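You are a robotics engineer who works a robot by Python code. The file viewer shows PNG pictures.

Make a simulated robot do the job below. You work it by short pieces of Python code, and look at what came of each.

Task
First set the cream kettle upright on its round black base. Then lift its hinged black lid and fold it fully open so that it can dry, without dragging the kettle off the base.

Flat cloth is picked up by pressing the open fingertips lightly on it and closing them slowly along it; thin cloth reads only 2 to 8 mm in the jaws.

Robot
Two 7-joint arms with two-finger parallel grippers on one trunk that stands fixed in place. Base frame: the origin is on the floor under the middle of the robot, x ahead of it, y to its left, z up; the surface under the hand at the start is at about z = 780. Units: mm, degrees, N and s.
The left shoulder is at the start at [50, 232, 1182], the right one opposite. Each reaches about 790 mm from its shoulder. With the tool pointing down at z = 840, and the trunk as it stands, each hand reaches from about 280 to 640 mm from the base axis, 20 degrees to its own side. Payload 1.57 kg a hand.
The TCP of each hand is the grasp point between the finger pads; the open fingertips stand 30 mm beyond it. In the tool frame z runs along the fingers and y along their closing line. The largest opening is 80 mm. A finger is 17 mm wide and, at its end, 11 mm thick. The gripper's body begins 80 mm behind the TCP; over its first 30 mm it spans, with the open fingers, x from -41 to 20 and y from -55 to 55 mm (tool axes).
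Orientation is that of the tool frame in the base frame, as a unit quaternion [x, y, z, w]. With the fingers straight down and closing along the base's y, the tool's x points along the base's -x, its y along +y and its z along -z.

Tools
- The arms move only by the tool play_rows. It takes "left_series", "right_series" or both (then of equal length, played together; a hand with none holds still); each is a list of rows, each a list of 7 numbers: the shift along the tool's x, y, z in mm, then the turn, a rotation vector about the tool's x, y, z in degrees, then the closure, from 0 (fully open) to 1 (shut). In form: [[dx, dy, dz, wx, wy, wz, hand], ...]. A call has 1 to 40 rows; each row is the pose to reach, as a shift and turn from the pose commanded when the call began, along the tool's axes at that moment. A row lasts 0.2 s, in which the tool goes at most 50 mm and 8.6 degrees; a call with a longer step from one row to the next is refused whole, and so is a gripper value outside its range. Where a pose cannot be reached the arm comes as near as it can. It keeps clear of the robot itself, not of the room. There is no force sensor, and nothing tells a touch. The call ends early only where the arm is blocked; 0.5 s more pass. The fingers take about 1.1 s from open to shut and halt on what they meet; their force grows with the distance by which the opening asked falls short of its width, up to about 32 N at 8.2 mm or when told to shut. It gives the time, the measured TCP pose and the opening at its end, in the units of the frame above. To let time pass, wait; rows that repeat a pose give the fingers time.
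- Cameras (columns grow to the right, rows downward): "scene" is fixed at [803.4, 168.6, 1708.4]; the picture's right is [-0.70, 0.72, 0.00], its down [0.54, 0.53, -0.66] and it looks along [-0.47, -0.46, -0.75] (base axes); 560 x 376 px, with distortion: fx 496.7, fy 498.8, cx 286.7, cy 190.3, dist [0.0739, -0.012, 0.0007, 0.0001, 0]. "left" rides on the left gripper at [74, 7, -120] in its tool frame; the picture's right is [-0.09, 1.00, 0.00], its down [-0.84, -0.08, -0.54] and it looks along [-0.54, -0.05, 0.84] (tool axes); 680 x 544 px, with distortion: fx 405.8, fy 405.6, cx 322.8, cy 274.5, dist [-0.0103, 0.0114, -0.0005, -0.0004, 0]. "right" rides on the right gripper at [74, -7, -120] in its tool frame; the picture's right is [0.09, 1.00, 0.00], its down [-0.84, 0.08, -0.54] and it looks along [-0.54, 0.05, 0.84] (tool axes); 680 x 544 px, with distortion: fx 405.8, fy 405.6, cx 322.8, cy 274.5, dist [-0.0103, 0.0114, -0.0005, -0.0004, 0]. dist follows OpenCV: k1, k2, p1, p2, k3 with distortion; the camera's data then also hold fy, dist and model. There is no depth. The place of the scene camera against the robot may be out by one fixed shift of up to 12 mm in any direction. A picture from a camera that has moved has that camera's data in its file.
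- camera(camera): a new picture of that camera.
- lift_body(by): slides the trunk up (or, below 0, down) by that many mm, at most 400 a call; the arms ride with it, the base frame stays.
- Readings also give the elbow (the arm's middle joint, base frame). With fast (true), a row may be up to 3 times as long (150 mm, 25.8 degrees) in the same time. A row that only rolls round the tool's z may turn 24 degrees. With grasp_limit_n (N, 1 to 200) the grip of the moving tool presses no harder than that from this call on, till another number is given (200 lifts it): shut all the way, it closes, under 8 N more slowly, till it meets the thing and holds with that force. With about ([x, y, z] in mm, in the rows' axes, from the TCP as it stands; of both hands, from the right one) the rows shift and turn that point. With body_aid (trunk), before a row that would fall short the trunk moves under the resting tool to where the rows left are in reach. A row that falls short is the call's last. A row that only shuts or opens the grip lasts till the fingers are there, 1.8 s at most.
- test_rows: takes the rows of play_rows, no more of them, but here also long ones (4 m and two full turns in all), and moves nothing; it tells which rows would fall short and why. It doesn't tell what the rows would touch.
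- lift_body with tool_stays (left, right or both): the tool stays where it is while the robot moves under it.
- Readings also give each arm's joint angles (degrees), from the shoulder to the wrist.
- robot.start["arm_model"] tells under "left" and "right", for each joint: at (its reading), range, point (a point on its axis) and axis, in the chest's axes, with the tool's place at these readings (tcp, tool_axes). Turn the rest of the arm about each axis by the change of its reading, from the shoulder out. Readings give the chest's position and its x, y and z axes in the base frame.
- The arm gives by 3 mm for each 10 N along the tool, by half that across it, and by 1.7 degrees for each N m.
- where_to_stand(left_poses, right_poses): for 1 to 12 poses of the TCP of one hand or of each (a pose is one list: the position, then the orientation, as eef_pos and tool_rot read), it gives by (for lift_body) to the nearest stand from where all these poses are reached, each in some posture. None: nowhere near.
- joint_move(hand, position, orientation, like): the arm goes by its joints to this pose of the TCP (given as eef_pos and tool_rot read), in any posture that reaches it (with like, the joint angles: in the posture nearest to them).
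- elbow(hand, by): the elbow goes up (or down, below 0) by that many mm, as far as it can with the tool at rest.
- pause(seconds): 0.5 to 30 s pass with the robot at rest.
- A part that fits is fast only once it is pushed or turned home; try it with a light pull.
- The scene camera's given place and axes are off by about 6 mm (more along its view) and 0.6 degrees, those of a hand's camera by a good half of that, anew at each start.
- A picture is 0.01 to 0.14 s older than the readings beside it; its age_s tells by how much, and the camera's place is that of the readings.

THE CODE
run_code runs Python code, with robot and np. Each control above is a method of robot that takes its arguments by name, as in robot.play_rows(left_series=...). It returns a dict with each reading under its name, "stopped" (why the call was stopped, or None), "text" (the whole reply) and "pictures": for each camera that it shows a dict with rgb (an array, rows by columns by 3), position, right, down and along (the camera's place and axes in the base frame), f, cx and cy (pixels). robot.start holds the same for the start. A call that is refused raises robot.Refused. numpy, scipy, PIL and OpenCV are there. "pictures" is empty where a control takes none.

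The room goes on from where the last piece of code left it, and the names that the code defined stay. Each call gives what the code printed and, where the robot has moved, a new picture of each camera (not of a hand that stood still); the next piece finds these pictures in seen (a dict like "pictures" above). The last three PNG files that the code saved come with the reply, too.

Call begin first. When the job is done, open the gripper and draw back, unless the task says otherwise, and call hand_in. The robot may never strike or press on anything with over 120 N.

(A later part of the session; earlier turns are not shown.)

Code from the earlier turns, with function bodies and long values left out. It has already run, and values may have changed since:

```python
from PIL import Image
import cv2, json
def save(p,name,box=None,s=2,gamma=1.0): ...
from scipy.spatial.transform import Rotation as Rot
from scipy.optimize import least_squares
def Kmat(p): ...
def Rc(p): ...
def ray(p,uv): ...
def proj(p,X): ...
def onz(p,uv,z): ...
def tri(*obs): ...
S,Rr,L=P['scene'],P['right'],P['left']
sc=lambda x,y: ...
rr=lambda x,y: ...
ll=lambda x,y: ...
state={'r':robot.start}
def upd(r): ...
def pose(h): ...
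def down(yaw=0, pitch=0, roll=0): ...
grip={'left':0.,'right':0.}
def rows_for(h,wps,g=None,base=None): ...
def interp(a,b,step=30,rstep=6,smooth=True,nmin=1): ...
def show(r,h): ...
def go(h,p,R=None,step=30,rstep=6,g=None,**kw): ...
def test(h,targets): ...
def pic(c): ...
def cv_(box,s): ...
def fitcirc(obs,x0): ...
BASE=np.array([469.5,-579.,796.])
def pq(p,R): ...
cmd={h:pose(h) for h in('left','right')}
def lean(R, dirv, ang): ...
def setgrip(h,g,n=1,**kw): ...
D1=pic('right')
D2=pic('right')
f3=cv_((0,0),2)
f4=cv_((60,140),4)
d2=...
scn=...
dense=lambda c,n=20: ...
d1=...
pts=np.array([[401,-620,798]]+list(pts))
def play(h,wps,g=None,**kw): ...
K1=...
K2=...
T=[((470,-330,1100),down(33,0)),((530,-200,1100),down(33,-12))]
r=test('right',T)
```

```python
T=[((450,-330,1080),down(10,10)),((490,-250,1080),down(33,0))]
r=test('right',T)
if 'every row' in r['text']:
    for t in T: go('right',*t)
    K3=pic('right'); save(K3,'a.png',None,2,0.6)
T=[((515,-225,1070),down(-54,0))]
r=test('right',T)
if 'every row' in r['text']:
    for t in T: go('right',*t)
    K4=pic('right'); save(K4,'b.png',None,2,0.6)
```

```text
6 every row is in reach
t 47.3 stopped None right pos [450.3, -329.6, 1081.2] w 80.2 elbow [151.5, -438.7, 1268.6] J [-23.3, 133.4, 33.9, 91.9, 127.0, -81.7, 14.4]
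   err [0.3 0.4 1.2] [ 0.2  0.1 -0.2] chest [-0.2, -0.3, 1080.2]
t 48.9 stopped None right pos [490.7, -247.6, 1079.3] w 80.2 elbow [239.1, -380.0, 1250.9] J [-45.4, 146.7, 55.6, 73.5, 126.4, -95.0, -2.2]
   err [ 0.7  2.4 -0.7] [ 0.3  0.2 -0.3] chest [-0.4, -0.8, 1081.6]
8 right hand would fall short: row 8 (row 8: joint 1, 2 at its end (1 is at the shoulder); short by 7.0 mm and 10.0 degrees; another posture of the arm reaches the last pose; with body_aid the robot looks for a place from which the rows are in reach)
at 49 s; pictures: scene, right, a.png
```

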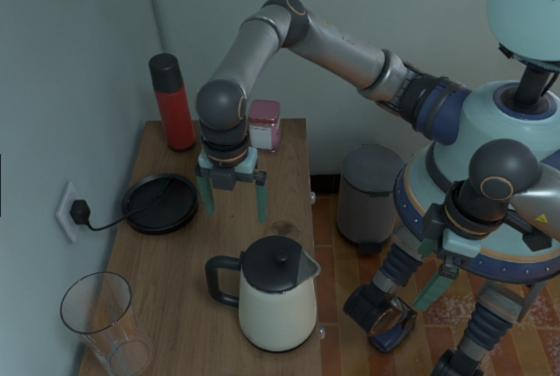

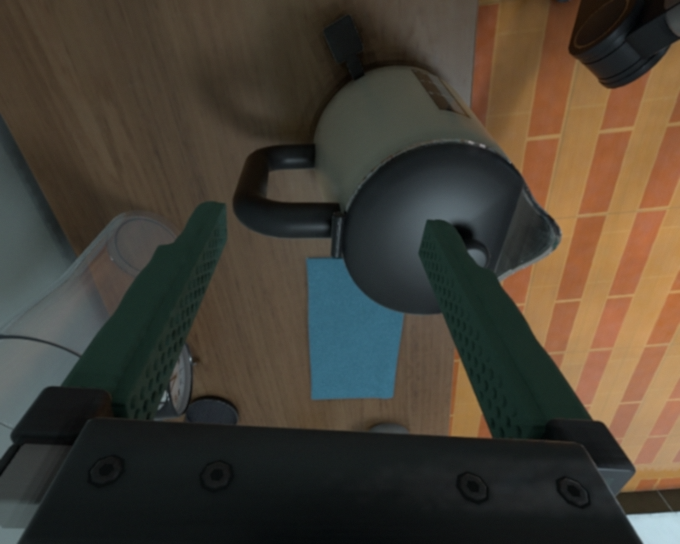

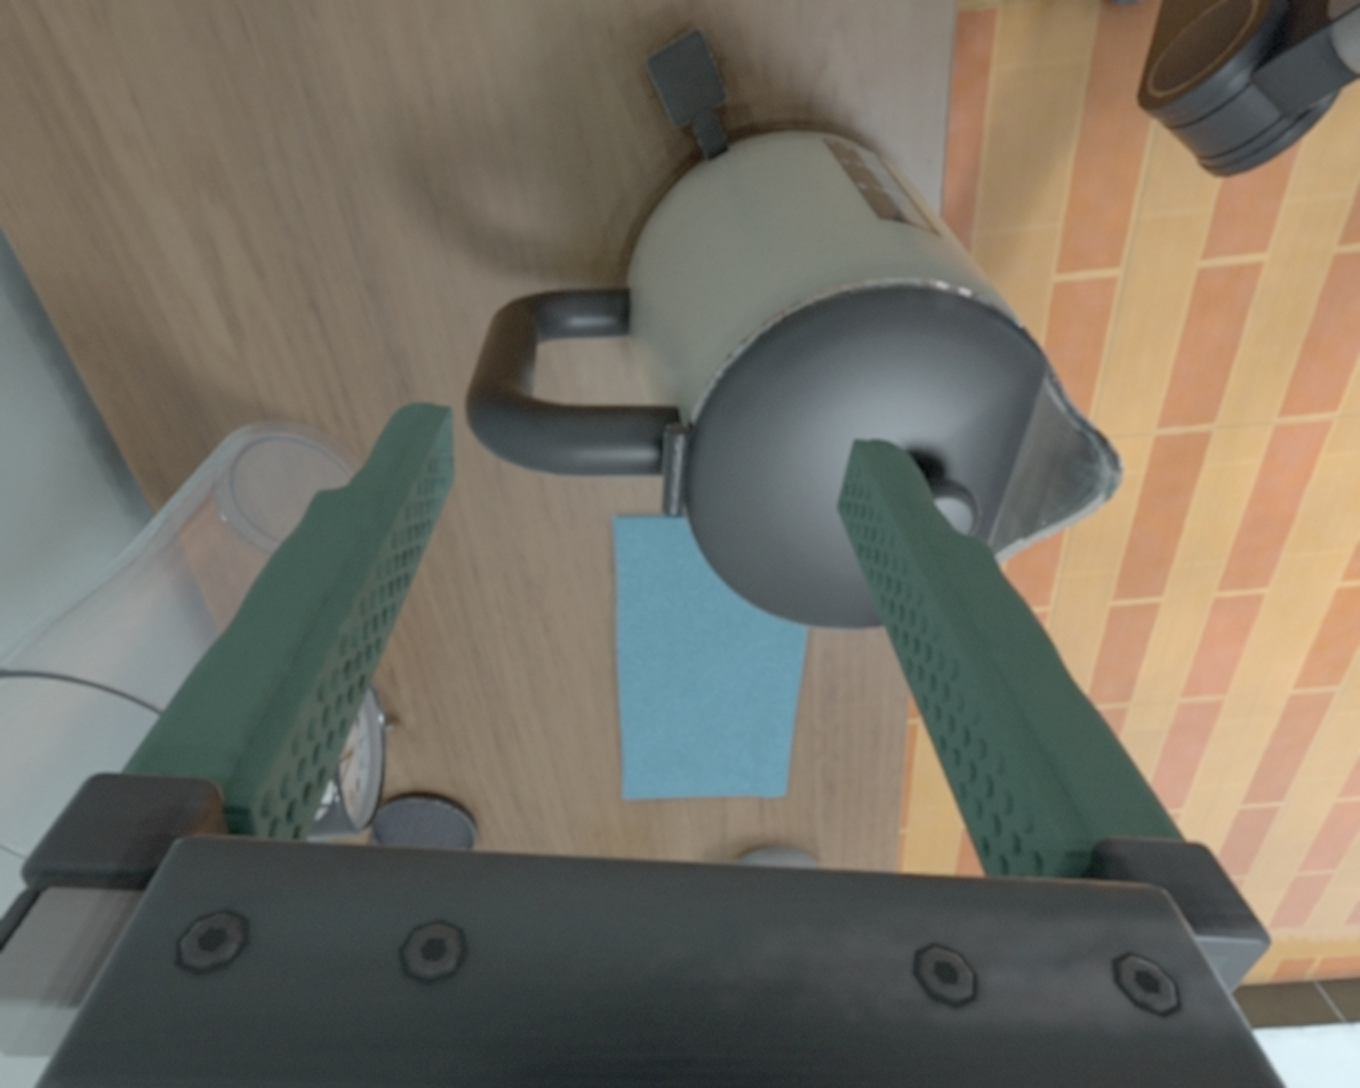

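```python
print('hinge near',tri((K3,f3(677,428)),(K1,f3(816,662))))
print('hinge far',tri((K3,f3(673,512)),(K1,f3(802,690))))
print('hinge ends L',tri((K3,f3(677,428)),(K2,f3(602,784))),tri((K3,f3(673,512)),(K2,f3(662,779))))
print('spout',tri((K3,f3(1120,470)),(K1,f3(1141,679)),(Rr,rr(1058,345))),tri((K3,f3(1120,470)),(K2,f3(567,598))))
print('knob',tri((K3,f3(950,510)),(Rr,rr(949,432)),(K2,f3(595,740)),(L,ll(732,472))))
print('switch',tri((K3,f3(686,77)),(K1,f3(838,212)),(Rr,rr(662,213))))
print('sw corners',tri((K3,f3(648,60)),(K1,f3(802,197))),tri((K3,f3(698,30)),(K1,f3(857,176))))
print('sw root',tri((K3,f3(717,155)),(K1,f3(857,270))))
print('top root',tri((K3,f3(672,440)),(K1,f3(808,630))))
print('bot root',tri((K3,f3(630,312)),(K1,f3(757,389))))
rim=[(K3,[f3(*q) for q in [(687,480),(700,400),(760,327),(830,291),(900,279),(970,291),(1025,327),(720,572),(790,617),(850,627)]]),
     (K2,[f3(*q) for q in [(483,705),(500,742),(560,772),(690,757),(721,705),(705,668)]]),
     (Rr,[rr(*q) for q in [(782,430),(800,378),(850,328),(915,308),(880,511),(960,490)]])]
print('rim',fitcirc(rim,[478,-180,980,60]))
bot=[(K1,[f3(*q) for q in [(752,335),(790,285),(880,234),(930,229),(990,243)]]),
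     (K2,[f3(*q) for q in [(510,415),(550,384),(610,372),(670,388),(715,425)]])]
def fitcirc_z(obs,x0,z):
    def res(x): return [np.hypot(*(onz(p,uv,z)[:2]-x[:2]))-x[2] for p,pts in obs for uv in pts]
    s=least_squares(res,x0); return s.x,np.std(s.fun)
print('bottom',fitcirc_z(bot,[478,-180,75],781))
```

```text
hinge near (array([ 504.7, -224.6,  978.4]), [0.1, 0.1])
hinge far (array([ 527.7, -207.9,  978.8]), [0.3, 0.3])
hinge ends L (array([ 505.5, -225.1,  981.6]), [1.9, 1.9]) (array([ 531.4, -207. ,  980.6]), [4.4, 4.4])
spout (array([ 433.1, -105.1,  975.1]), [1.0, 1.7, 2.5]) (array([ 435.6, -102.9,  972.5]), [3.3, 3.3])
knob (array([ 473.6, -155.7, 1003.6]), [4.6, 1.7, 2.1, 3.2])
switch (array([ 434.6, -268.3,  802. ]), [0.3, 0.2, 0.6])
sw corners (array([ 439.8, -284.5,  800.7]), [0.2, 0.2]) (array([ 418.6, -274.6,  801.5]), [0.1, 0.1])
sw root (array([ 449.3, -238.1,  802.4]), [0.1, 0.1])
top root (array([ 515.4, -216.3,  957.2]), [0.5, 0.5])
bot root (array([ 525.2, -228.9,  816.5]), [0.2, 0.2])
rim (array([ 480.8, -167. ,  978.5,   59.9]), np.float64(2.083420065946435))
bottom (array([ 482.9, -165.8,   77.8]), np.float64(0.9039609765920585))
at 49 s; pictures: none, as the robot has not moved
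```

```python
KC=np.array([481.,-167.,780.]); az=-54.
def dirs(a): a=np.radians(a); return np.array([np.cos(a),np.sin(a),0]),np.array([-np.sin(a),np.cos(a),0])
u,v=dirs(az)
def onplane(p,uv,c,n):
    o,d=ray(p,uv); return o+d*((c-o)@n)/(d@n)
for nm,p,pts in [('K1 outer',K1,[(757,368),(700,376),(660,395),(642,430),(641,520),(647,590),(675,635),(720,656),(800,655)]),('K1 inner',K1,[(757,409),(700,417),(682,432),(684,500),(692,575),(710,600),(750,607),(800,604)]),('K1 body',K1,[(750,358),(760,420),(795,600),(812,650)]),('K3 outer',K3,[(625,289),(530,293),(495,315),(467,405),(490,450),(560,474),(655,474)])]:
    print(nm,[tuple(np.round([(q-KC)@u,q[2]],0).tolist()) for q in [onplane(p,f3(*x),KC,v) for x in pts]])
AM=robot.start['arm_model']
def fk(h,q,cz):
    m=AM[h]; R=np.eye(3); t=np.zeros(3); pts=[];axs=[]
    for i in range(7):
        p=np.array(m['point'][i]); a=np.array(m['axis'][i]); a=a/np.linalg.norm(a)
        pts.append(R@p+t+[0,0,cz]); axs.append(R@a)
        Ri=Rot.from_rotvec(a*np.radians(q[i]-m['at'][i])).as_matrix()
        t=R@(p-Ri@p)+t; R=R@Ri
    return R@np.array(m['tcp'])+t+[0,0,cz],R@np.array(m['tool_axes']).T,np.array(pts),np.array(axs)
r=state['r']; o=fk('right',r['right_joint angles'],r['chest position'][2]); print(o[0],r['right_eef_pos'],o[2],r['right_elbow'])
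print((Rot.from_matrix(o[1])*pose('right')[1].inv()).as_rotvec(degrees=True))
def ik(h,p,R,cz,q0,wreg=0.02,marg=3):
    rg=np.array(AM[h]['range']); lo,hi=rg[:,0]+marg,rg[:,1]-marg; mid=(lo+hi)/2; half=(hi-lo)/2
    q=np.clip(np.array(q0,float),lo,hi); Rm=R.as_matrix()
    for it in range(60):
        pp,RR,pts,axs=fk(h,q,cz)
        e=np.r_[p-pp,200*Rot.from_matrix(Rm@RR.T).as_rotvec()]
        J=np.vstack([np.cross(axs,pp-pts).T,200*axs.T])*np.pi/180
        W=np.ones(7)
        for k in range(3):
            Jw=J*W; Ji=Jw.T@np.linalg.inv(Jw@Jw.T+0.02*np.eye(6))
            g=-((q-mid)/half)**5*3*W*(it<45)
            dq=Ji@e+(np.eye(7)-Ji@Jw)@g
            bad=((q+dq<lo)&(q<=lo+1e-6))|((q+dq>hi)&(q>=hi-1e-6))
            if not bad.any(): break
            W[bad]=0
        dq*=min(1,15/max(1e-9,abs(dq).max())); q=np.clip(q+dq,lo,hi)
    pp,RR,pts,axs=fk(h,q,cz); e=np.linalg.norm(np.r_[p-pp,200*Rot.from_matrix(Rm@RR.T).as_rotvec()])
    return q,e,pts
```

```text
K1 outer [(76.0, 801.0), (106.0, 809.0), (127.0, 823.0), (136.0, 848.0), (134.0, 903.0), (130.0, 940.0), (117.0, 962.0), (98.0, 971.0), (64.0, 969.0)]
K1 inner [(77.0, 830.0), (106.0, 837.0), (115.0, 848.0), (114.0, 890.0), (110.0, 931.0), (102.0, 944.0), (84.0, 947.0), (62.0, 944.0)]
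K1 body [(79.0, 793.0), (75.0, 837.0), (64.0, 942.0), (58.0, 966.0)]
K3 outer [(79.0, 774.0), (126.0, 787.0), (138.0, 825.0), (132.0, 931.0), (118.0, 966.0), (95.0, 981.0), (66.0, 980.0)]
[ 490.9 -249.5 1079. ] [490.7, -247.6, 1079.3] [[  50.  -167.7 1081.6]
 [  50.  -232.1 1081.6]
 [ 102.5 -280.6 1133.4]
 [ 239.6 -380.  1252.8]
 [ 325.3 -348.3 1272.3]
 [ 491.7 -250.4 1289. ]
 [ 491.5 -250.1 1234. ]] [239.1, -380.0, 1250.9]
[-0.  0. -0.]
at 49 s; pictures: none, as the robot has not moved
```

```python
def grasp_pose(C,a,r=123.5,z=118,tilt=3):
    u,v=dirs(a); return C+r*u+[0,0,z], down(a+180,-tilt)
G0=grasp_pose(KC,-54)
path=[(G0[0]+[0,0,130],G0[1]),G0,grasp_pose(KC+[0,0,60],-54)]
for s in np.linspace(0,1,7)[1:]:
    C=KC+[0,0,60]+s*(np.array([430,-430,780])-KC); path.append(grasp_pose(C,-54-s*121))
path+= [grasp_pose(BASE+[0,0,50],-175),grasp_pose(BASE,-175),grasp_pose(BASE+[0,0,130],-175)]
rg=np.array(AM['right']['range'])
seeds=[state['r']['right_joint angles'],[110,25,78,90,-114,-100,0],[60,40,60,90,-100,-90,0],[60,40,60,90,80,90,0],[20,90,50,90,100,-90,-90],[110,25,100,90,114,-100,-90],[110,25,100,90,-70,100,90]]
for cz in (1082,1180,1260):
  for sd in seeds:
    q=sd;out=[];es=[]
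    for i,(p,R) in enumerate(path):
        q,e,pts=ik('right',p,R,cz,q)
        if i==0: q,e,pts=ik('right',p,R,cz,q)
        out.append(q);es.append(e)
    out=np.array(out); m=np.minimum(out-rg[:,0],rg[:,1]-out).min()
    print(cz,'maxerr %.1f margin %.0f'%(max(es),m),'pick',out[1].round(),'place',out[-2].round())
```

```text
1082 maxerr 18.4 margin 3 pick [-63. 144.  50.  78. 114. -69. -95.] place [-10. 107.  -3.  79. 108. -84. -16.]
1082 maxerr 117.2 margin 3 pick [ 123.  -20.  139.   89. -109.  -55.  169.] place [111.  12. 104.  79.  63.  77.  90.]
1082 maxerr 117.2 margin 3 pick [ 123.  -20.  139.   89. -109.  -55.  169.] place [111.  12. 104.  79.  63.  77.  90.]
1082 maxerr 18.5 margin 3 pick [ 70. -20.  44.  66. 125. 112.  24.] place [107.  11. 100.  79.  68.  81.  88.]
1082 maxerr 18.4 margin 3 pick [-63. 144.  50.  78. 114. -69. -95.] place [-10. 107.  -3.  79. 108. -84. -16.]
1082 maxerr 268.7 margin 3 pick [  86.  -16.  144.    5.  161. -112. -119.] place [  99.   35.  144.    5.  161. -112.  -55.]
1082 maxerr 0.0 margin 3 pick [119. -20. 141.  70.  46.  65.  26.] place [110.  12. 103.  79.  64.  78.  90.]
1180 maxerr 47.4 margin 3 pick [-63. 144.  35.  87. 114. -47. -93.] place [-31. 102.   6.  78. 105. -71. -15.]
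1180 maxerr 88.7 margin 3 pick [ 112.  -20.  142.   87. -102.  -45.  169.] place [ 99.  14. 110.  78.  74.  70.  88.]
1180 maxerr 88.7 margin 3 pick [ 112.  -20.  142.   87. -102.  -45.  169.] place [ 99.  14. 110.  78.  74.  70.  88.]
1180 maxerr 15.9 margin 3 pick [ 57. -20.  41.  68. 133. 104.  26.] place [ 92.  12. 103.  78.  82.  77.  86.]
1180 maxerr 47.4 margin 3 pick [-63. 144.  35.  87. 114. -47. -93.] place [-31. 102.   6.  78. 105. -71. -15.]
1180 maxerr 279.1 margin 3 pick [  77.  -18.  144.    5.  161. -112. -112.] place [  83.   28.  144.    5.  161. -112.  -44.]
1180 maxerr 0.0 margin 3 pick [106. -20. 139.  68.  53.  56.  24.] place [ 96.  13. 107.  78.  77.  73.  87.]
1260 maxerr 88.4 margin 3 pick [-63. 144.  24.  93. 112. -31. -89.] place [-57. 109.  11.  73. 119. -53. -21.]
1260 maxerr 68.9 margin 3 pick [100. -20. 141.  80. -95. -41. 169.] place [ 84.  14. 111.  73.  87.  70.  88.]
1260 maxerr 68.9 margin 3 pick [100. -20. 141.  80. -95. -41. 169.] place [ 84.  14. 111.  73.  87.  70.  88.]
1260 maxerr 0.0 margin 3 pick [ 54. -20.  48.  61. 131.  91.  28.] place [ 79.  13. 105.  73.  94.  75.  88.]
1260 maxerr 88.4 margin 3 pick [-63. 144.  24.  93. 112. -31. -89.] place [-57. 109.  11.  73. 119. -53. -21.]
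1260 maxerr 281.8 margin 3 pick [  71.  -19.  144.    5.  161. -112. -107.] place [  72.   22.  144.    5.  161. -112.  -33.]
1260 maxerr 0.0 margin 3 pick [ 92. -20. 132.  61.  63.  54.  23.] place [ 82.  14. 109.  73.  89.  71.  88.]
at 49 s; pictures: none, as the robot has not moved
```

```python
import time
rng=np.random.default_rng(0)
def margin(q,h='right'):
    g=np.array(AM[h]['range']); return np.minimum(q-g[:,0],g[:,1]-q).min()
def sols(p,R,cz,n=30,h='right',marg=8):
    g=np.array(AM[h]['range']); out=[]
    for k in range(n):
        q,e,pts=ik(h,p,R,cz,rng.uniform(g[:,0],g[:,1]),marg=marg)
        if e<1 and not any(abs(q-o[0]).max()<20 for o in out): out.append((q,pts))
    return out
t0=time.time()
for cz in (950,1020,1100,1180,1260):
    for q,pts in sols(*G0,cz,25):
        qq=q;o=[];es=[]
        q1,e1,_=ik('right',*path[0],cz,q)
        for p,R in path[1:]:
            qq,e,_=ik('right',p,R,cz,qq);o.append(qq);es.append(e)
        print(cz,q.round(),'m',margin(q).round(),'elbow',pts[3].round(),'pre err %.0f path err %.0f jump %.0f'%(e1,max(es),abs(np.diff(o,axis=0)).max()),o[-2].round())
print(time.time()-t0)
```

```text
950 [ 120.   30. -116.   60.  -66.   94.   79.] m 21.0 elbow [ 283. -363. 1075.] pre err 0 path err 79 jump 26 [ 157.   75. -141.   68.  -83.  112.  162.]
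950 [ 110.   32.  -95.   60.   99. -103.  -98.] m 12.0 elbow [ 295. -372. 1037.] pre err 0 path err 39 jump 36 [ 157.   75. -141.   68.   97. -112.  -18.]
1020 [100.  36. -91.  67. -87.  98.  85.] m 17.0 elbow [ 296. -388. 1065.] pre err 0 path err 79 jump 40 [ 122.   85. -104.   76.  -92.  110.  165.]
1020 [ 112.   34. -113.   67.  108.  -88.  -97.] m 27.0 elbow [ 289. -381. 1109.] pre err 0 path err 16 jump 40 [ 121.   85. -104.   76.   88. -110.  -15.]
1100 [ 100.   36. -107.   70.   98.  -83.  -94.] m 32.0 elbow [ 296. -391. 1139.] pre err 0 path err 0 jump 68 [ 83.  88. -78.  79.  88. -98. -14.]
1100 [ 82.  36. -73.  70.  76. -98. -95.] m 17.0 elbow [ 297. -391. 1069.] pre err 0 path err 0 jump 69 [ 83.  88. -78.  79.  88. -98. -14.]
1100 [ 92.  37. -92.  70. -91.  90.  87.] m 25.0 elbow [ 296. -395. 1108.] pre err 0 path err 4 jump 107 [-24. 131. -24.  79. -35.  60. 148.]
1100 [ 104.   35. -113.   70.  -77.   80.   86.] m 34.0 elbow [ 296. -387. 1151.] pre err 0 path err 4 jump 107 [-24. 131. -24.  79. -35.  60. 148.]
1180 [ 85.  36. -97.  68. -93.  80.  87.] m 35.0 elbow [ 299. -390. 1158.] pre err 0 path err 2 jump 103 [-38. 128. -21.  78. -31.  49. 146.]
1180 [  90.   35. -105.   68.   93.  -76.  -93.] m 39.0 elbow [ 301. -387. 1175.] pre err 0 path err 0 jump 37 [ 66.  87. -75.  78.  90. -83. -14.]
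1180 [  73.   35.  -73.   68. -109.   90.   85.] m 25.0 elbow [ 292. -386. 1110.] pre err 0 path err 2 jump 102 [-38. 128. -21.  78. -31.  49. 146.]
1180 [ 66.  33. -61.  68.  63. -96. -98.] m 19.0 elbow [ 289. -378. 1086.] pre err 0 path err 0 jump 37 [ 65.  87. -74.  78.  90. -83. -14.]
1260 [  80.   32. -105.   61.   90.  -68.  -95.] m 42.0 elbow [ 306. -371. 1212.] pre err 0 path err 0 jump 37 [ 51.  82. -73.  73.  91. -71. -15.]
1260 [  62.   31.  -67.   61.   62.  -84. -100.] m 31.0 elbow [ 285. -367. 1143.] pre err 0 path err 0 jump 37 [ 50.  82. -71.  73.  90. -72. -15.]
1260 [  44.   11.  -14.   61.   15. -101. -120.] m 14.0 elbow [ 266. -283. 1065.] pre err 0 path err 0 jump 37 [ 40.  81. -59.  73.  88. -73. -15.]
1260 [  67.   32.  -79.   61. -109.   79.   83.] m 36.0 elbow [ 291. -372. 1164.] pre err 0 path err 33 jump 90 [   9.   70.  -10.   73. -110.   87.  162.]
1260 [ 49. -15.  35.  61. 143.  96.  33.] m 8.0 elbow [ 277. -167. 1083.] pre err 0 path err 0 jump 37 [ 79.  13. 105.  73.  94.  75.  88.]
20.56318426132202
at 49 s; pictures: none, as the robot has not moved
```

```python
go('right',(430,-360,1090),down(33,0))
r=upd(robot.lift_body(by=150)); cmd={h:pose(h) for h in('left','right')}; show(r,'right')
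cz=r['chest position'][2]
Pj,Rj=np.array([450,-370,1200.]),down(90,0)
qj,e,pts=ik('right',Pj,Rj,cz,[95,50,-95,75,90,-95,-60]); print(qj,e,pts[3])
q0=np.array(r['right_joint angles'])
for s in np.linspace(0,1,6):
    o=fk('right',q0+(qj-q0)*s,cz); print(o[0],'elbow',o[2][3],'wrist',o[2][5])
```

```text
t 50.4 stopped None right pos [431.8, -360.6, 1089.6] w 80.2 elbow [172.0, -457.3, 1236.3] J [-34.3, 127.9, 50.3, 83.8, 120.3, -101.2, -9.4]
   err [ 1.8 -0.6 -0.4] [ 0.4 -0.  -0.4] chest [-0.5, -0.8, 1081.6]
t 52.8 stopped None right pos [431.3, -360.6, 1239.5] w 80.2 elbow [171.1, -454.1, 1380.9] J [-34.8, 128.0, 51.3, 83.3, 120.0, -101.9, -9.4]
   err [0. 0. 0.] [0. 0. 0.] chest [-0.6, 0.1, 1228.6]
[ 120.5   57.9  -98.9   83.1  104.2 -108.7  -63.8] 1.6600872626843246e-13 [ 200.7 -471.2 1313.8]
[ 431.6 -360.5 1239. ] elbow [ 170.7 -454.6 1380.5] wrist [ 432.1 -361.5 1449. ]
[ 363.4 -491.2 1242.1] elbow [  76.8 -498.3 1353.5] wrist [ 345.4 -505.6 1450.8]
[ 331.1 -527.6 1177.2] elbow [  45.5 -522.7 1280.3] wrist [ 307.1 -582.9 1378.3]
[ 365.9 -481.1 1125. ] elbow [  86.5 -525.  1224.5] wrist [ 353.8 -566.2 1316.5]
[ 419.6 -407.5 1134.9] elbow [ 159.1 -506.4 1234.8] wrist [ 425.7 -476.5 1333.2]
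[ 450. -370. 1200.] elbow [ 200.7 -471.2 1313.8] wrist [ 450. -370. 1410.]
at 53 s; pictures: scene, right, left
```

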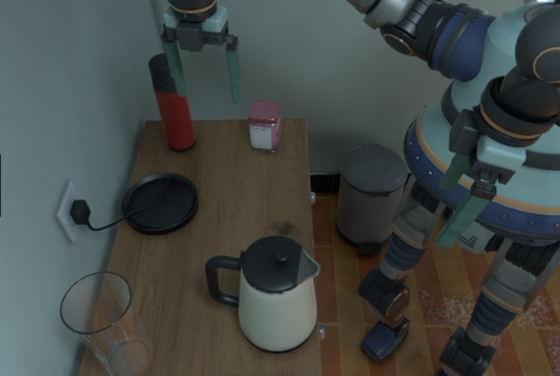

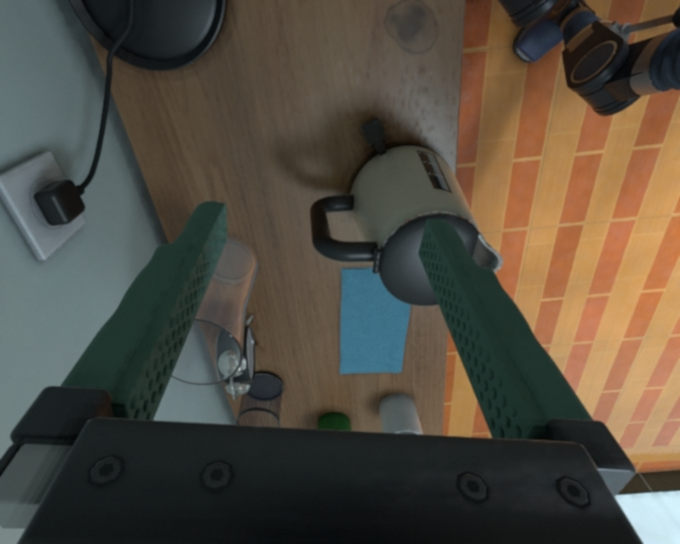

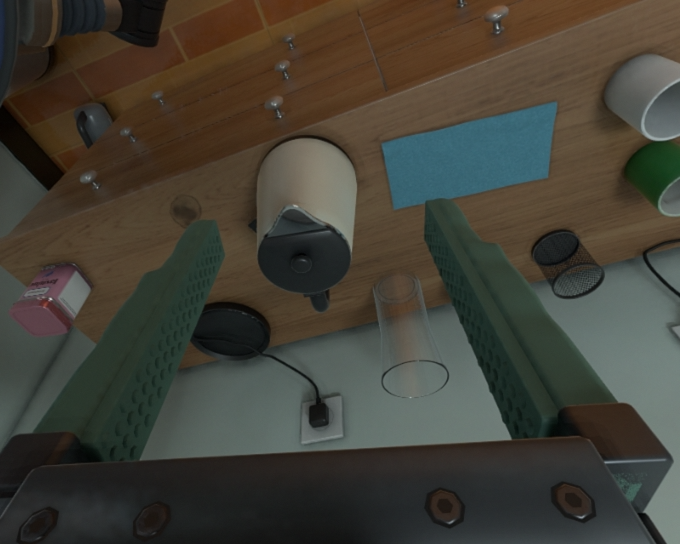

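```python
def jmove(h,p,R,like=None):
    kw={} if like is None else dict(like=[float(x) for x in like])
    r=upd(robot.joint_move(hand=h,position=[float(x) for x in p],orientation=[float(x) for x in R.as_quat()],**kw))
    cmd[h]=(np.array(p,float),R); show(r,h); return r
r=jmove('right',Pj,Rj,qj)
r=test('right',[(G0[0]+[0,0,150],G0[1])]+path[1:])
```

```text
t 58.3 stopped None right pos [449.9, -370.1, 1199.9] w 80.2 elbow [200.6, -470.3, 1312.4] J [119.1, 58.3, -97.3, 83.2, 103.7, -109.0, -63.7]
   err [-0.1 -0.1 -0.1] [ 0.2 -0.1  0. ] chest [0.4, 0.4, 1231.9]
27 every row is in reach
at 58 s; pictures: scene, right
```

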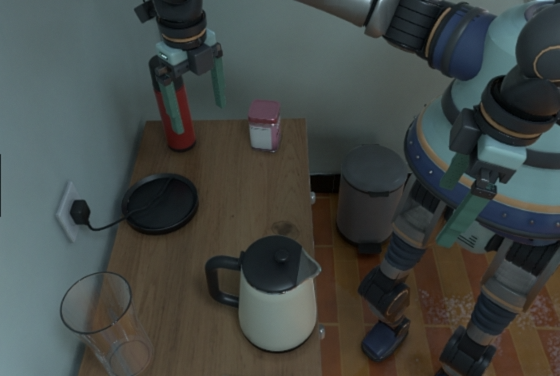

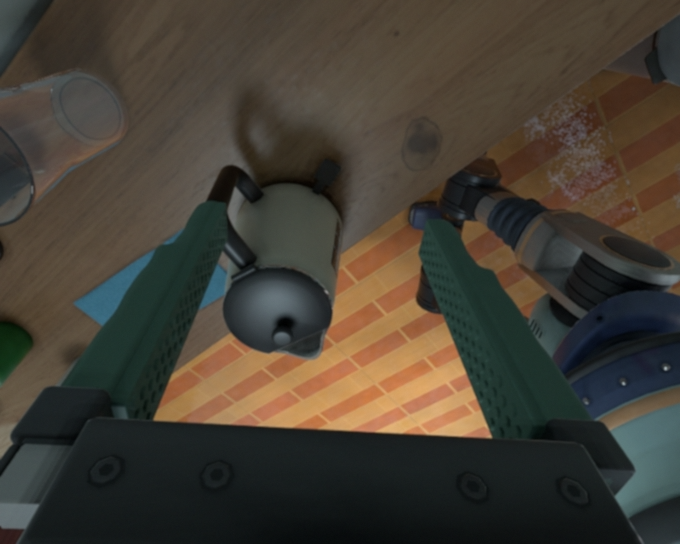

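```python
K5=seen['right']
r=go('right',G0[0]+[0,0,130],G0[1])
K6=pic('right')
def overlay(p,pts,name,box=None,s=2,gamma=0.6):
    im=p['rgb']; box=box or (0,0,im.shape[1],im.shape[0])
    im=cv2.resize(np.ascontiguousarray(im[box[1]:box[3],box[0]:box[2]]),None,fx=s,fy=s,interpolation=cv2.INTER_CUBIC)
    im=(255*(im/255.)**gamma).astype(np.uint8)
    for k,P_ in enumerate(pts):
        for q in proj(p,P_):
            cv2.circle(im,(int(round((q[0]-box[0]+0.5)*s-0.5)),int(round((q[1]-box[1]+0.5)*s-0.5))),1,[(255,0,0),(0,255,0),(255,255,0),(0,255,255),(255,0,255)][k%5],-1)
    if name: Image.fromarray(im).save(name)
    return im
def circ(c,r,n=60): a=np.linspace(0,2*np.pi,n,endpoint=False); return np.array(c)+r*np.c_[np.cos(a),np.sin(a),0*a]
def kmodel(C,a):
    u,v=dirs(a); Z=np.array([0,0,1.])
    hp=dense(np.array([(62,177),(98,179),(113,171),(121,155),(126,68),(120,52),(105,42),(77,37)],float),5)
    return [circ(C+[0,0,1],76),circ(C+[0,0,198],60),np.array([C+u*r+Z*z for r,z in hp]),np.array([C+u*61+Z*198.6+v*s for s in np.linspace(-14,14,8)]+[C-14*u+Z*224,C-79*u+Z*195])]
overlay(K6,kmodel(KC,-54),'a.png',(120,40,540,440),3)
```

```text
t 60.7 stopped None right pos [554.6, -267.4, 1027.5] w 80.2 elbow [297.9, -392.9, 1257.6] J [97.6, 36.5, -102.1, 69.4, 95.6, -85.2, -93.9]
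   err [ 1.  -0.5 -0.5] [ 0.1  0.2 -0. ] chest [-0.3, 0.5, 1229.8]
at 61 s; pictures: scene, right, a.png
```

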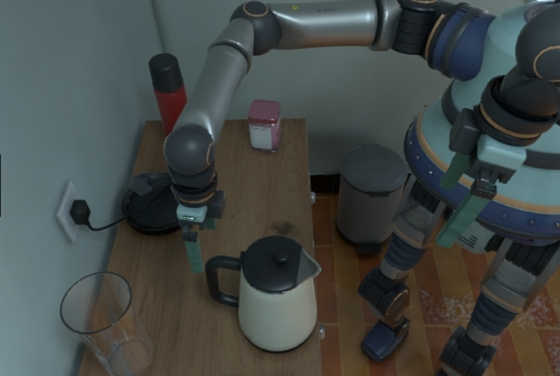

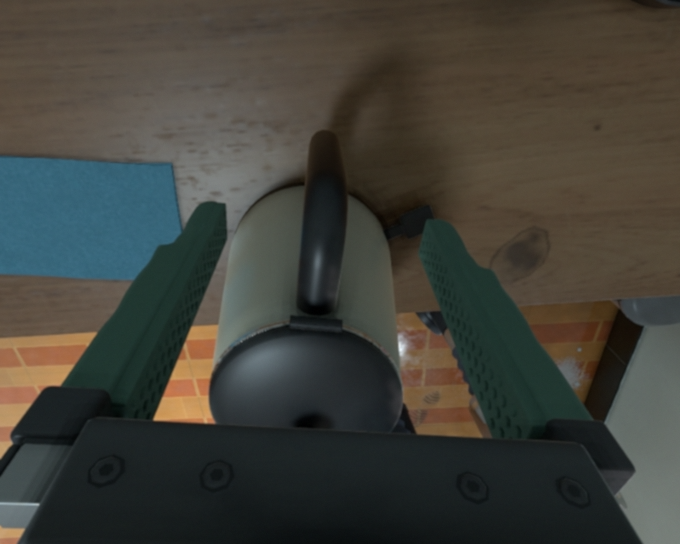

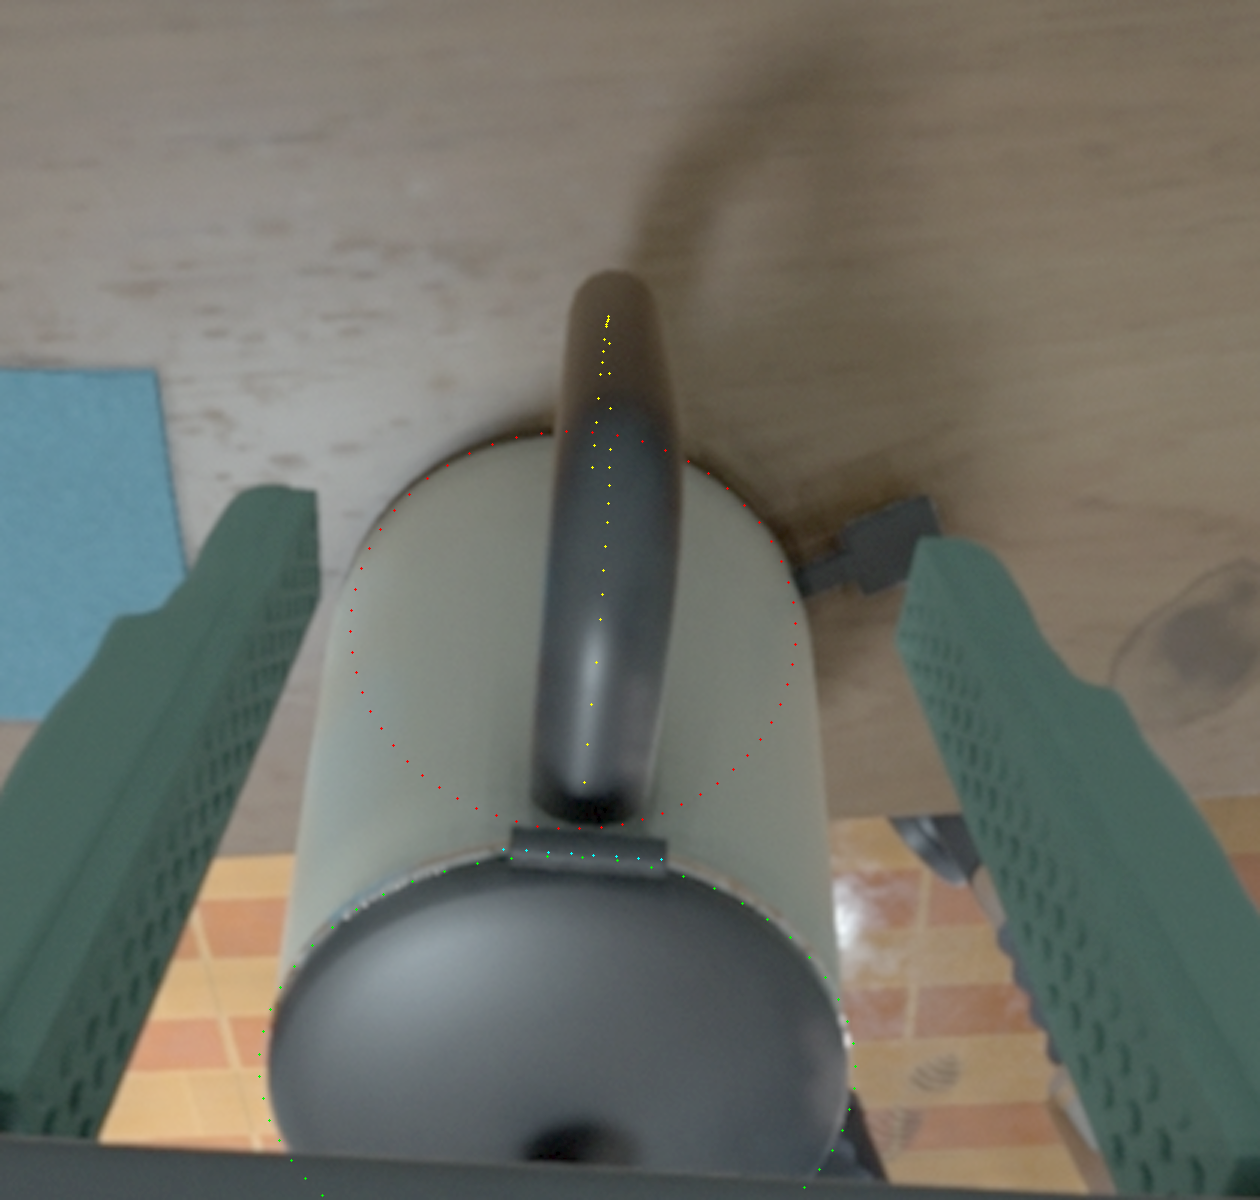

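```python
p,R=pose('right')
for x in (8.5,6,0,-6,-8.5): print(x,proj(K6,[p+R.apply([x,y,30]) for y in (-40,40,0)]).ravel())
print('obs',cv_((120,40),3)(316,492),cv_((120,40),3)(919,537))
G0=grasp_pose(KC+np.array([-0.8,-0.6,0]),-54.3,r=123.0,z=120)
r=go('right',G0[0]+[0,0,50],G0[1],step=20,g=0.25)
r=go('right',G0[0],G0[1],step=12)
K7=pic('right'); overlay(K7,kmodel(KC,-54),'a.png',(120,0,540,440),2.5)
save(pic('scene'),'b.png',(150,160,340,370),5,0.7)
save(pic('left'),'c.png',(200,100,450,400),4,0.7)
```

```text
8.5 [226.1 198.4 424.6 215.  326.6 206.8]
6 [226.3 204.2 423.2 220.6 326.  212.5]
0 [226.9 217.9 420.  233.6 324.7 225.9]
-6 [227.4 231.1 416.9 246.2 323.3 238.7]
-8.5 [227.6 236.5 415.6 251.3 322.8 244. ]
obs (225.0, 203.66666666666666) (426.0, 218.66666666666666)
t 62.2 stopped None right pos [550.8, -267.9, 951.1] w 60.0 elbow [301.2, -387.1, 1226.6] J [89.2, 35.6, -104.3, 68.1, 92.0, -76.2, -93.3]
   err [-1.2 -0.4  1.1] [-0.2  0.4  0.3] chest [0.1, -0.4, 1235.0]
t 63.8 stopped None right pos [552.6, -267.4, 899.6] w 60.0 elbow [300.6, -380.5, 1200.5] J [83.2, 33.5, -104.3, 63.9, 89.8, -71.3, -94.5]
   err [ 0.6  0.1 -0.4] [-0.1  0.3  0.3] chest [-0.0, -0.4, 1235.0]
at 64 s; pictures: scene, right, a.png, b.png, c.png
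```

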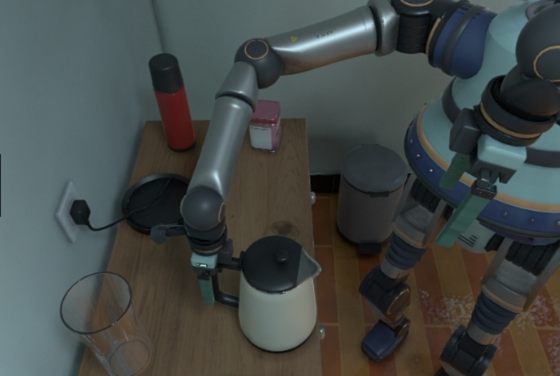

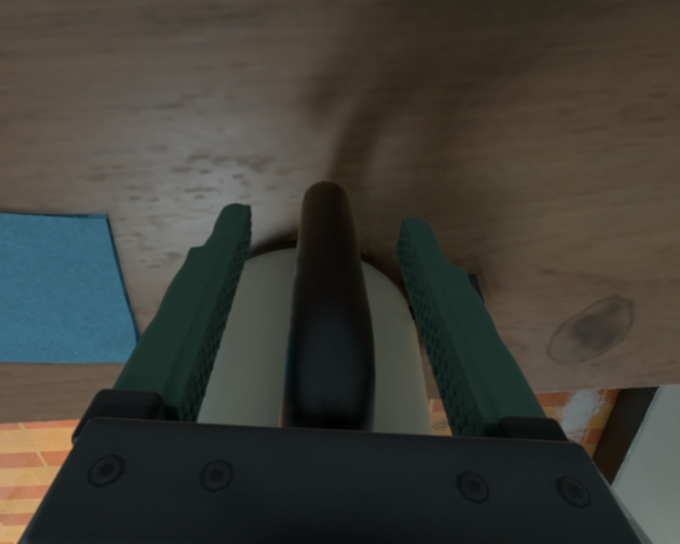

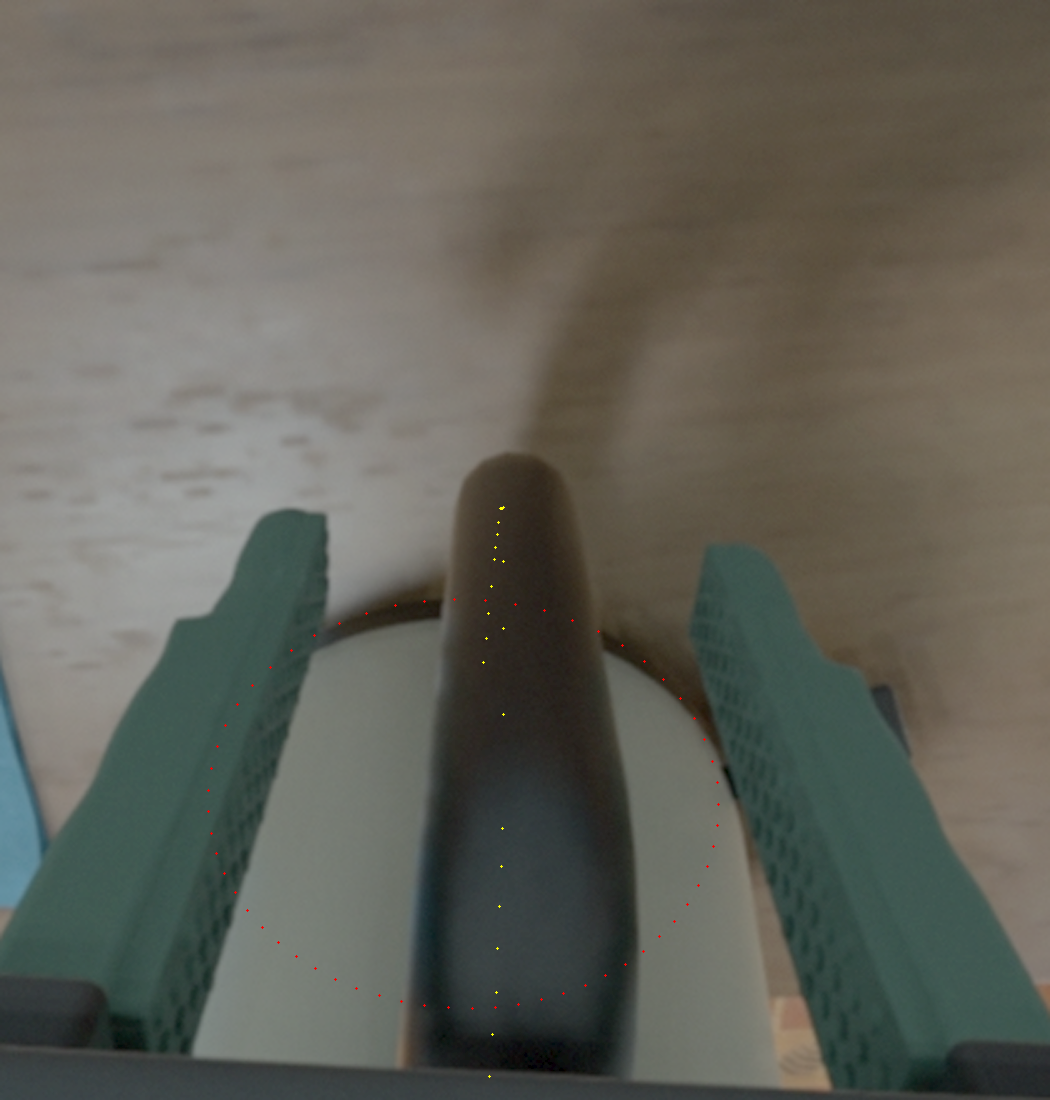

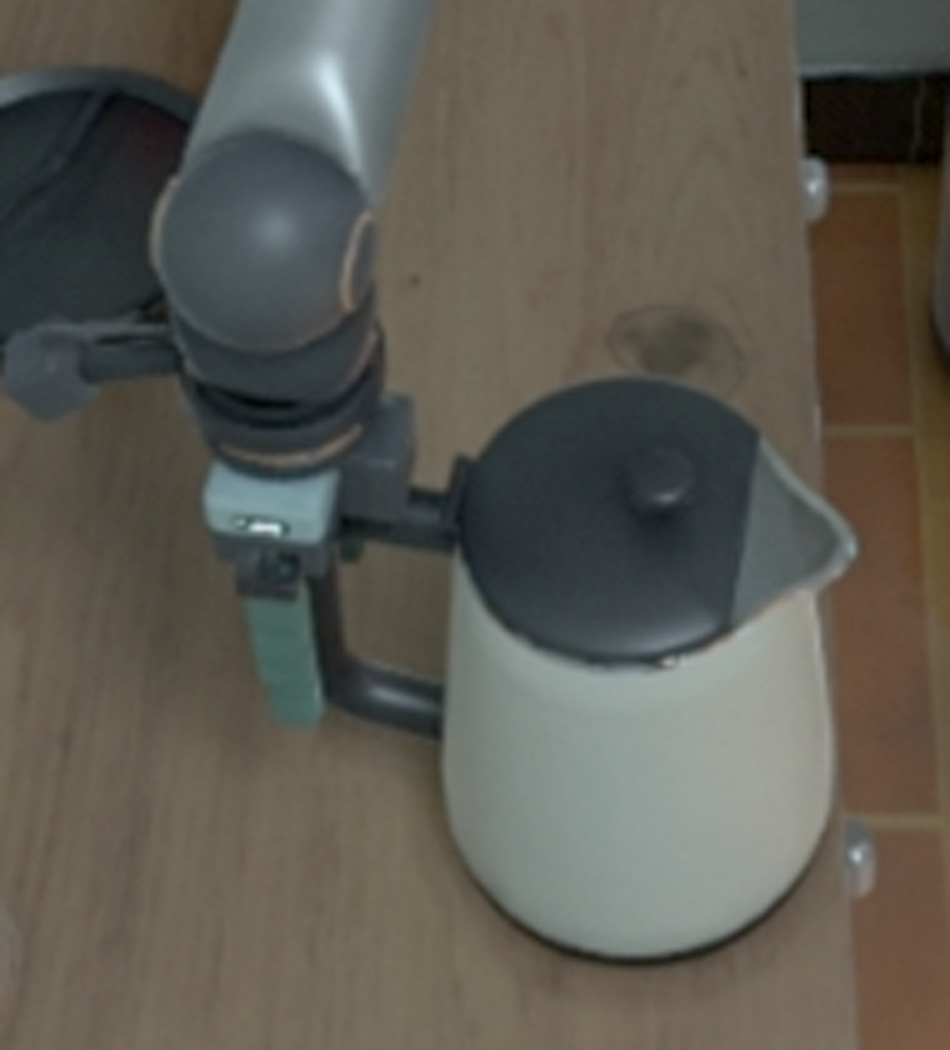

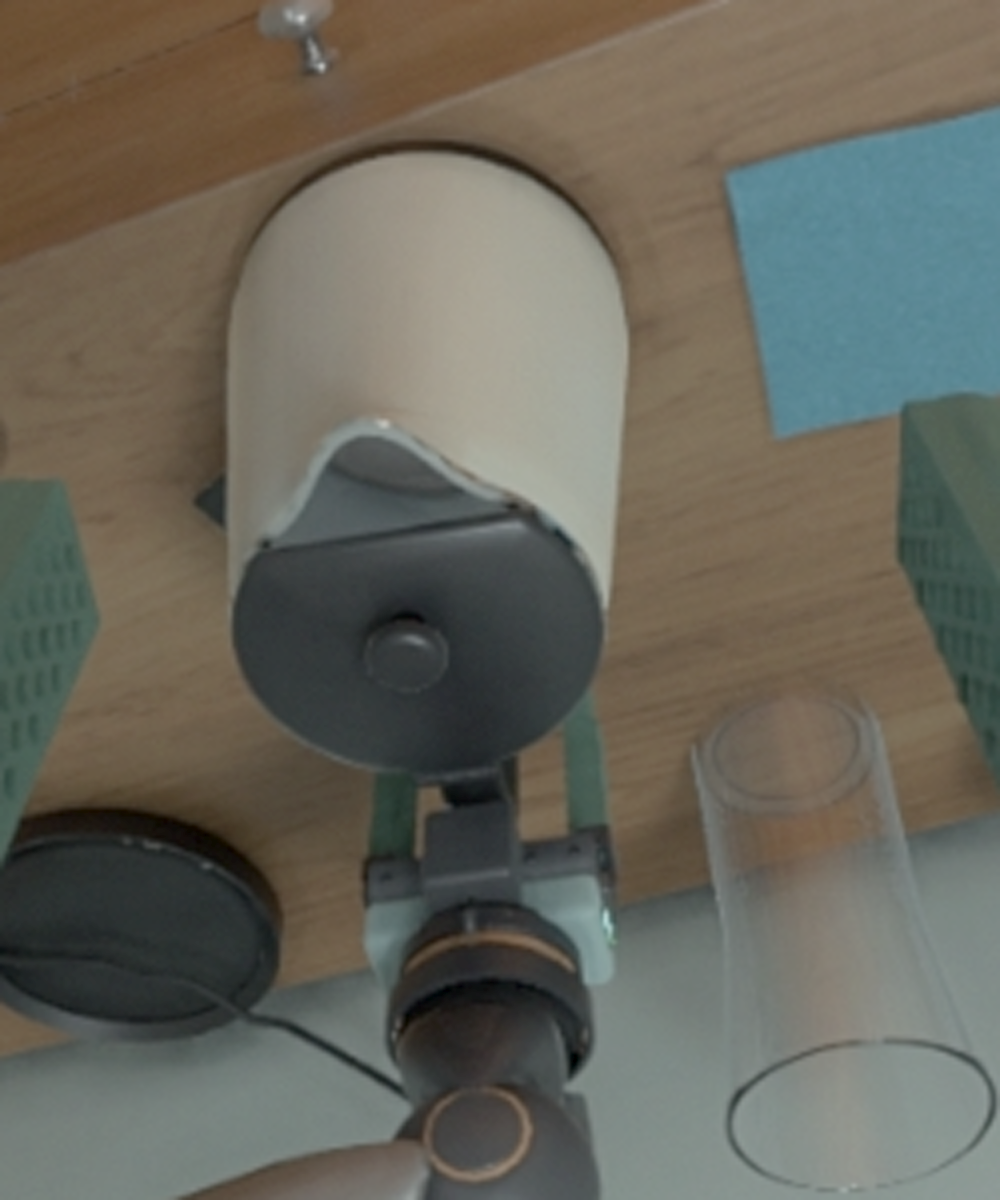

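```python
r=go('right',cmd['right'][0]+cmd['right'][1].apply([0,0.8,0]))
r=play('right',[cmd['right']]*4,[0.5,0.62,0.7,0.74])
r=setgrip('right',1.0,3,grasp_limit_n=200)
K8=pic('right'); S8=pic('scene'); L8=pic('left'); H8=pose('right')
save(K8,'a.png',(120,0,540,440),2.5,0.6)
save(S8,'b.png',(170,220,290,330),8,0.7)
```

```text
t 64.1 stopped None right pos [552.4, -267.3, 899.6] w 60.0 elbow [300.6, -380.5, 1200.5] J [83.2, 33.6, -104.3, 63.9, 89.8, -71.3, -94.4]
   err [ 1.1  0.7 -0.4] [-0.1  0.3  0.3] chest [-0.0, -0.4, 1235.0]
t 66.2 stopped None right pos [552.3, -267.5, 899.6] w 24.1 elbow [300.6, -380.5, 1200.5] J [83.2, 33.6, -104.3, 64.0, 89.8, -71.3, -93.9]
   err [ 1.   0.5 -0.4] [-0.1  0.2 -0.2] chest [-0.0, -0.4, 1235.0]
t 67.2 stopped None right pos [552.3, -267.5, 899.6] w 24.0 elbow [300.6, -380.5, 1200.5] J [83.2, 33.6, -104.3, 64.0, 89.8, -71.3, -93.9]
   err [ 1.   0.5 -0.4] [-0.1  0.2 -0.2] chest [-0.0, -0.4, 1235.0]
at 67 s; pictures: scene, right, a.png, b.png
```

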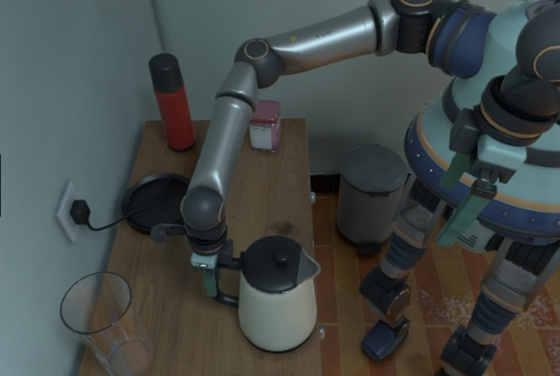

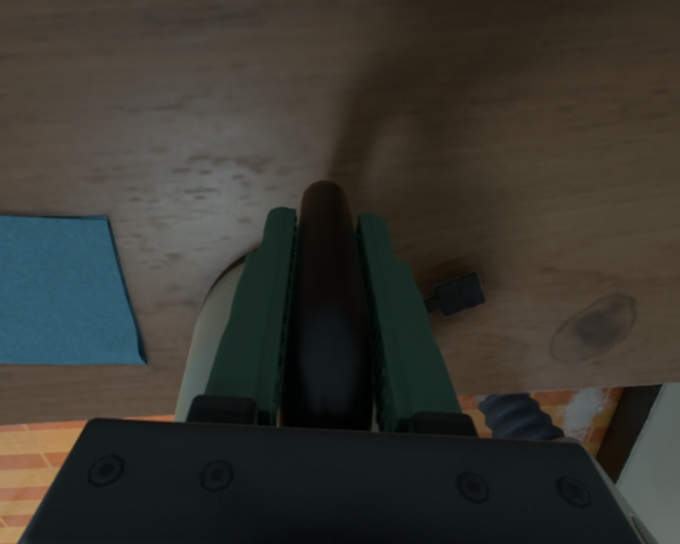

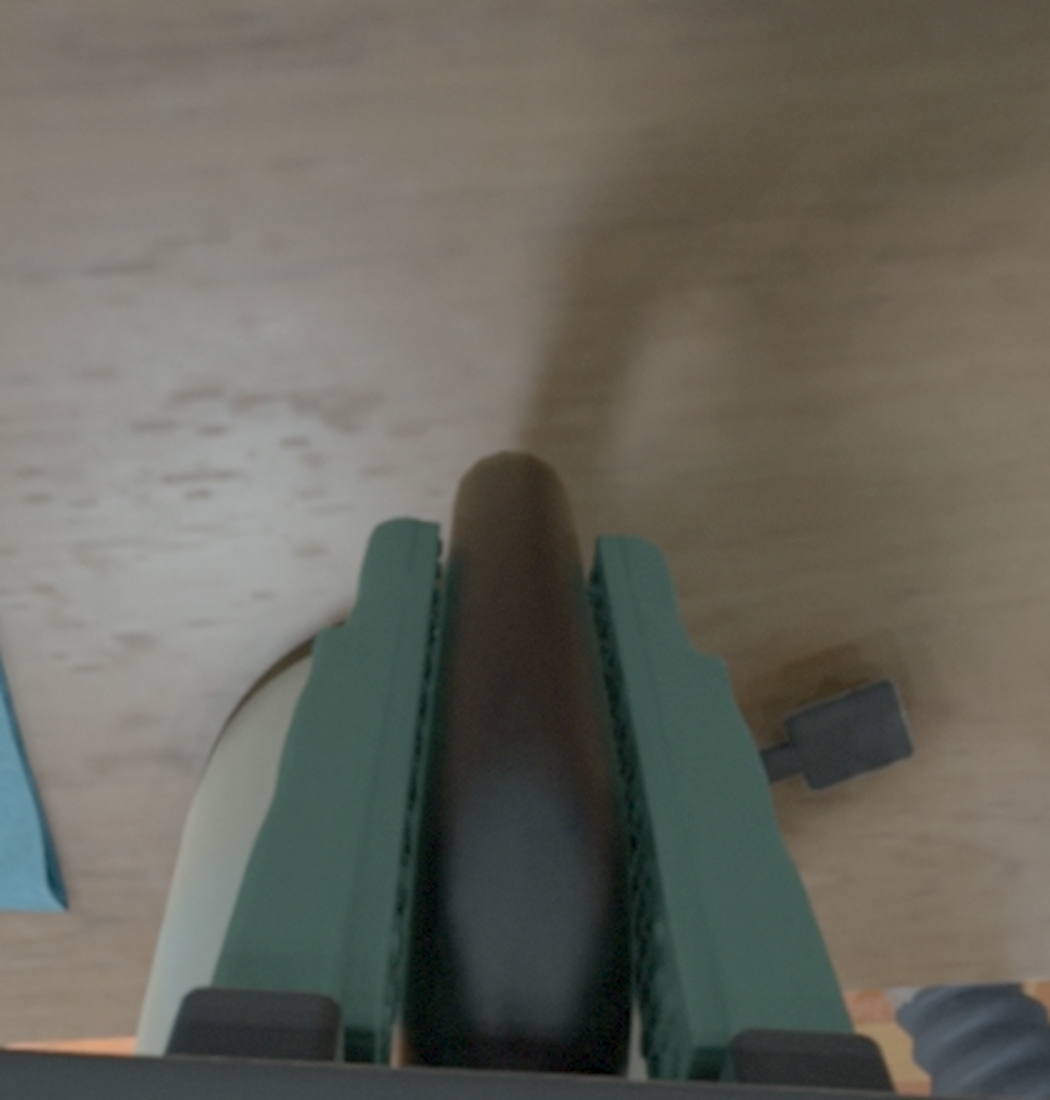

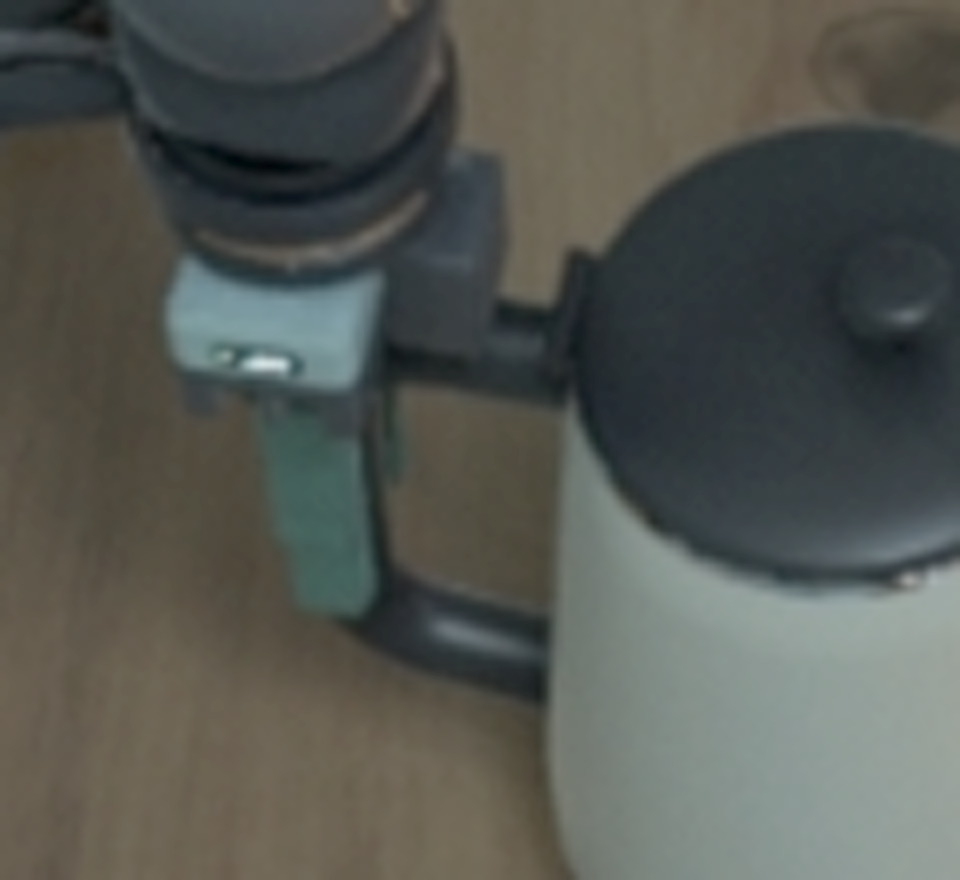

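```python
r=go('right',cmd['right'][0]+[0,0,35],step=6)
K9=pic('right'); S9=pic('scene')
save(np.hstack([K8['rgb'][150:440,150:520],K9['rgb'][150:440,150:520]]),'a.png',None,2,0.6)
save(np.hstack([S8['rgb'][200:370,170:340],S9['rgb'][200:370,170:340]]),'b.png',None,4,0.7)
```

```text
t 69.2 stopped None right pos [553.3, -270.0, 935.7] w 24.0 elbow [299.7, -389.6, 1218.1] J [88.8, 35.3, -105.6, 67.8, 91.9, -74.5, -92.7]
   err [ 2.  -2.   0.7] [-0.3 -0.1 -0.1] chest [0.7, 0.1, 1229.8]
at 69 s; pictures: scene, right, a.png, b.png
```

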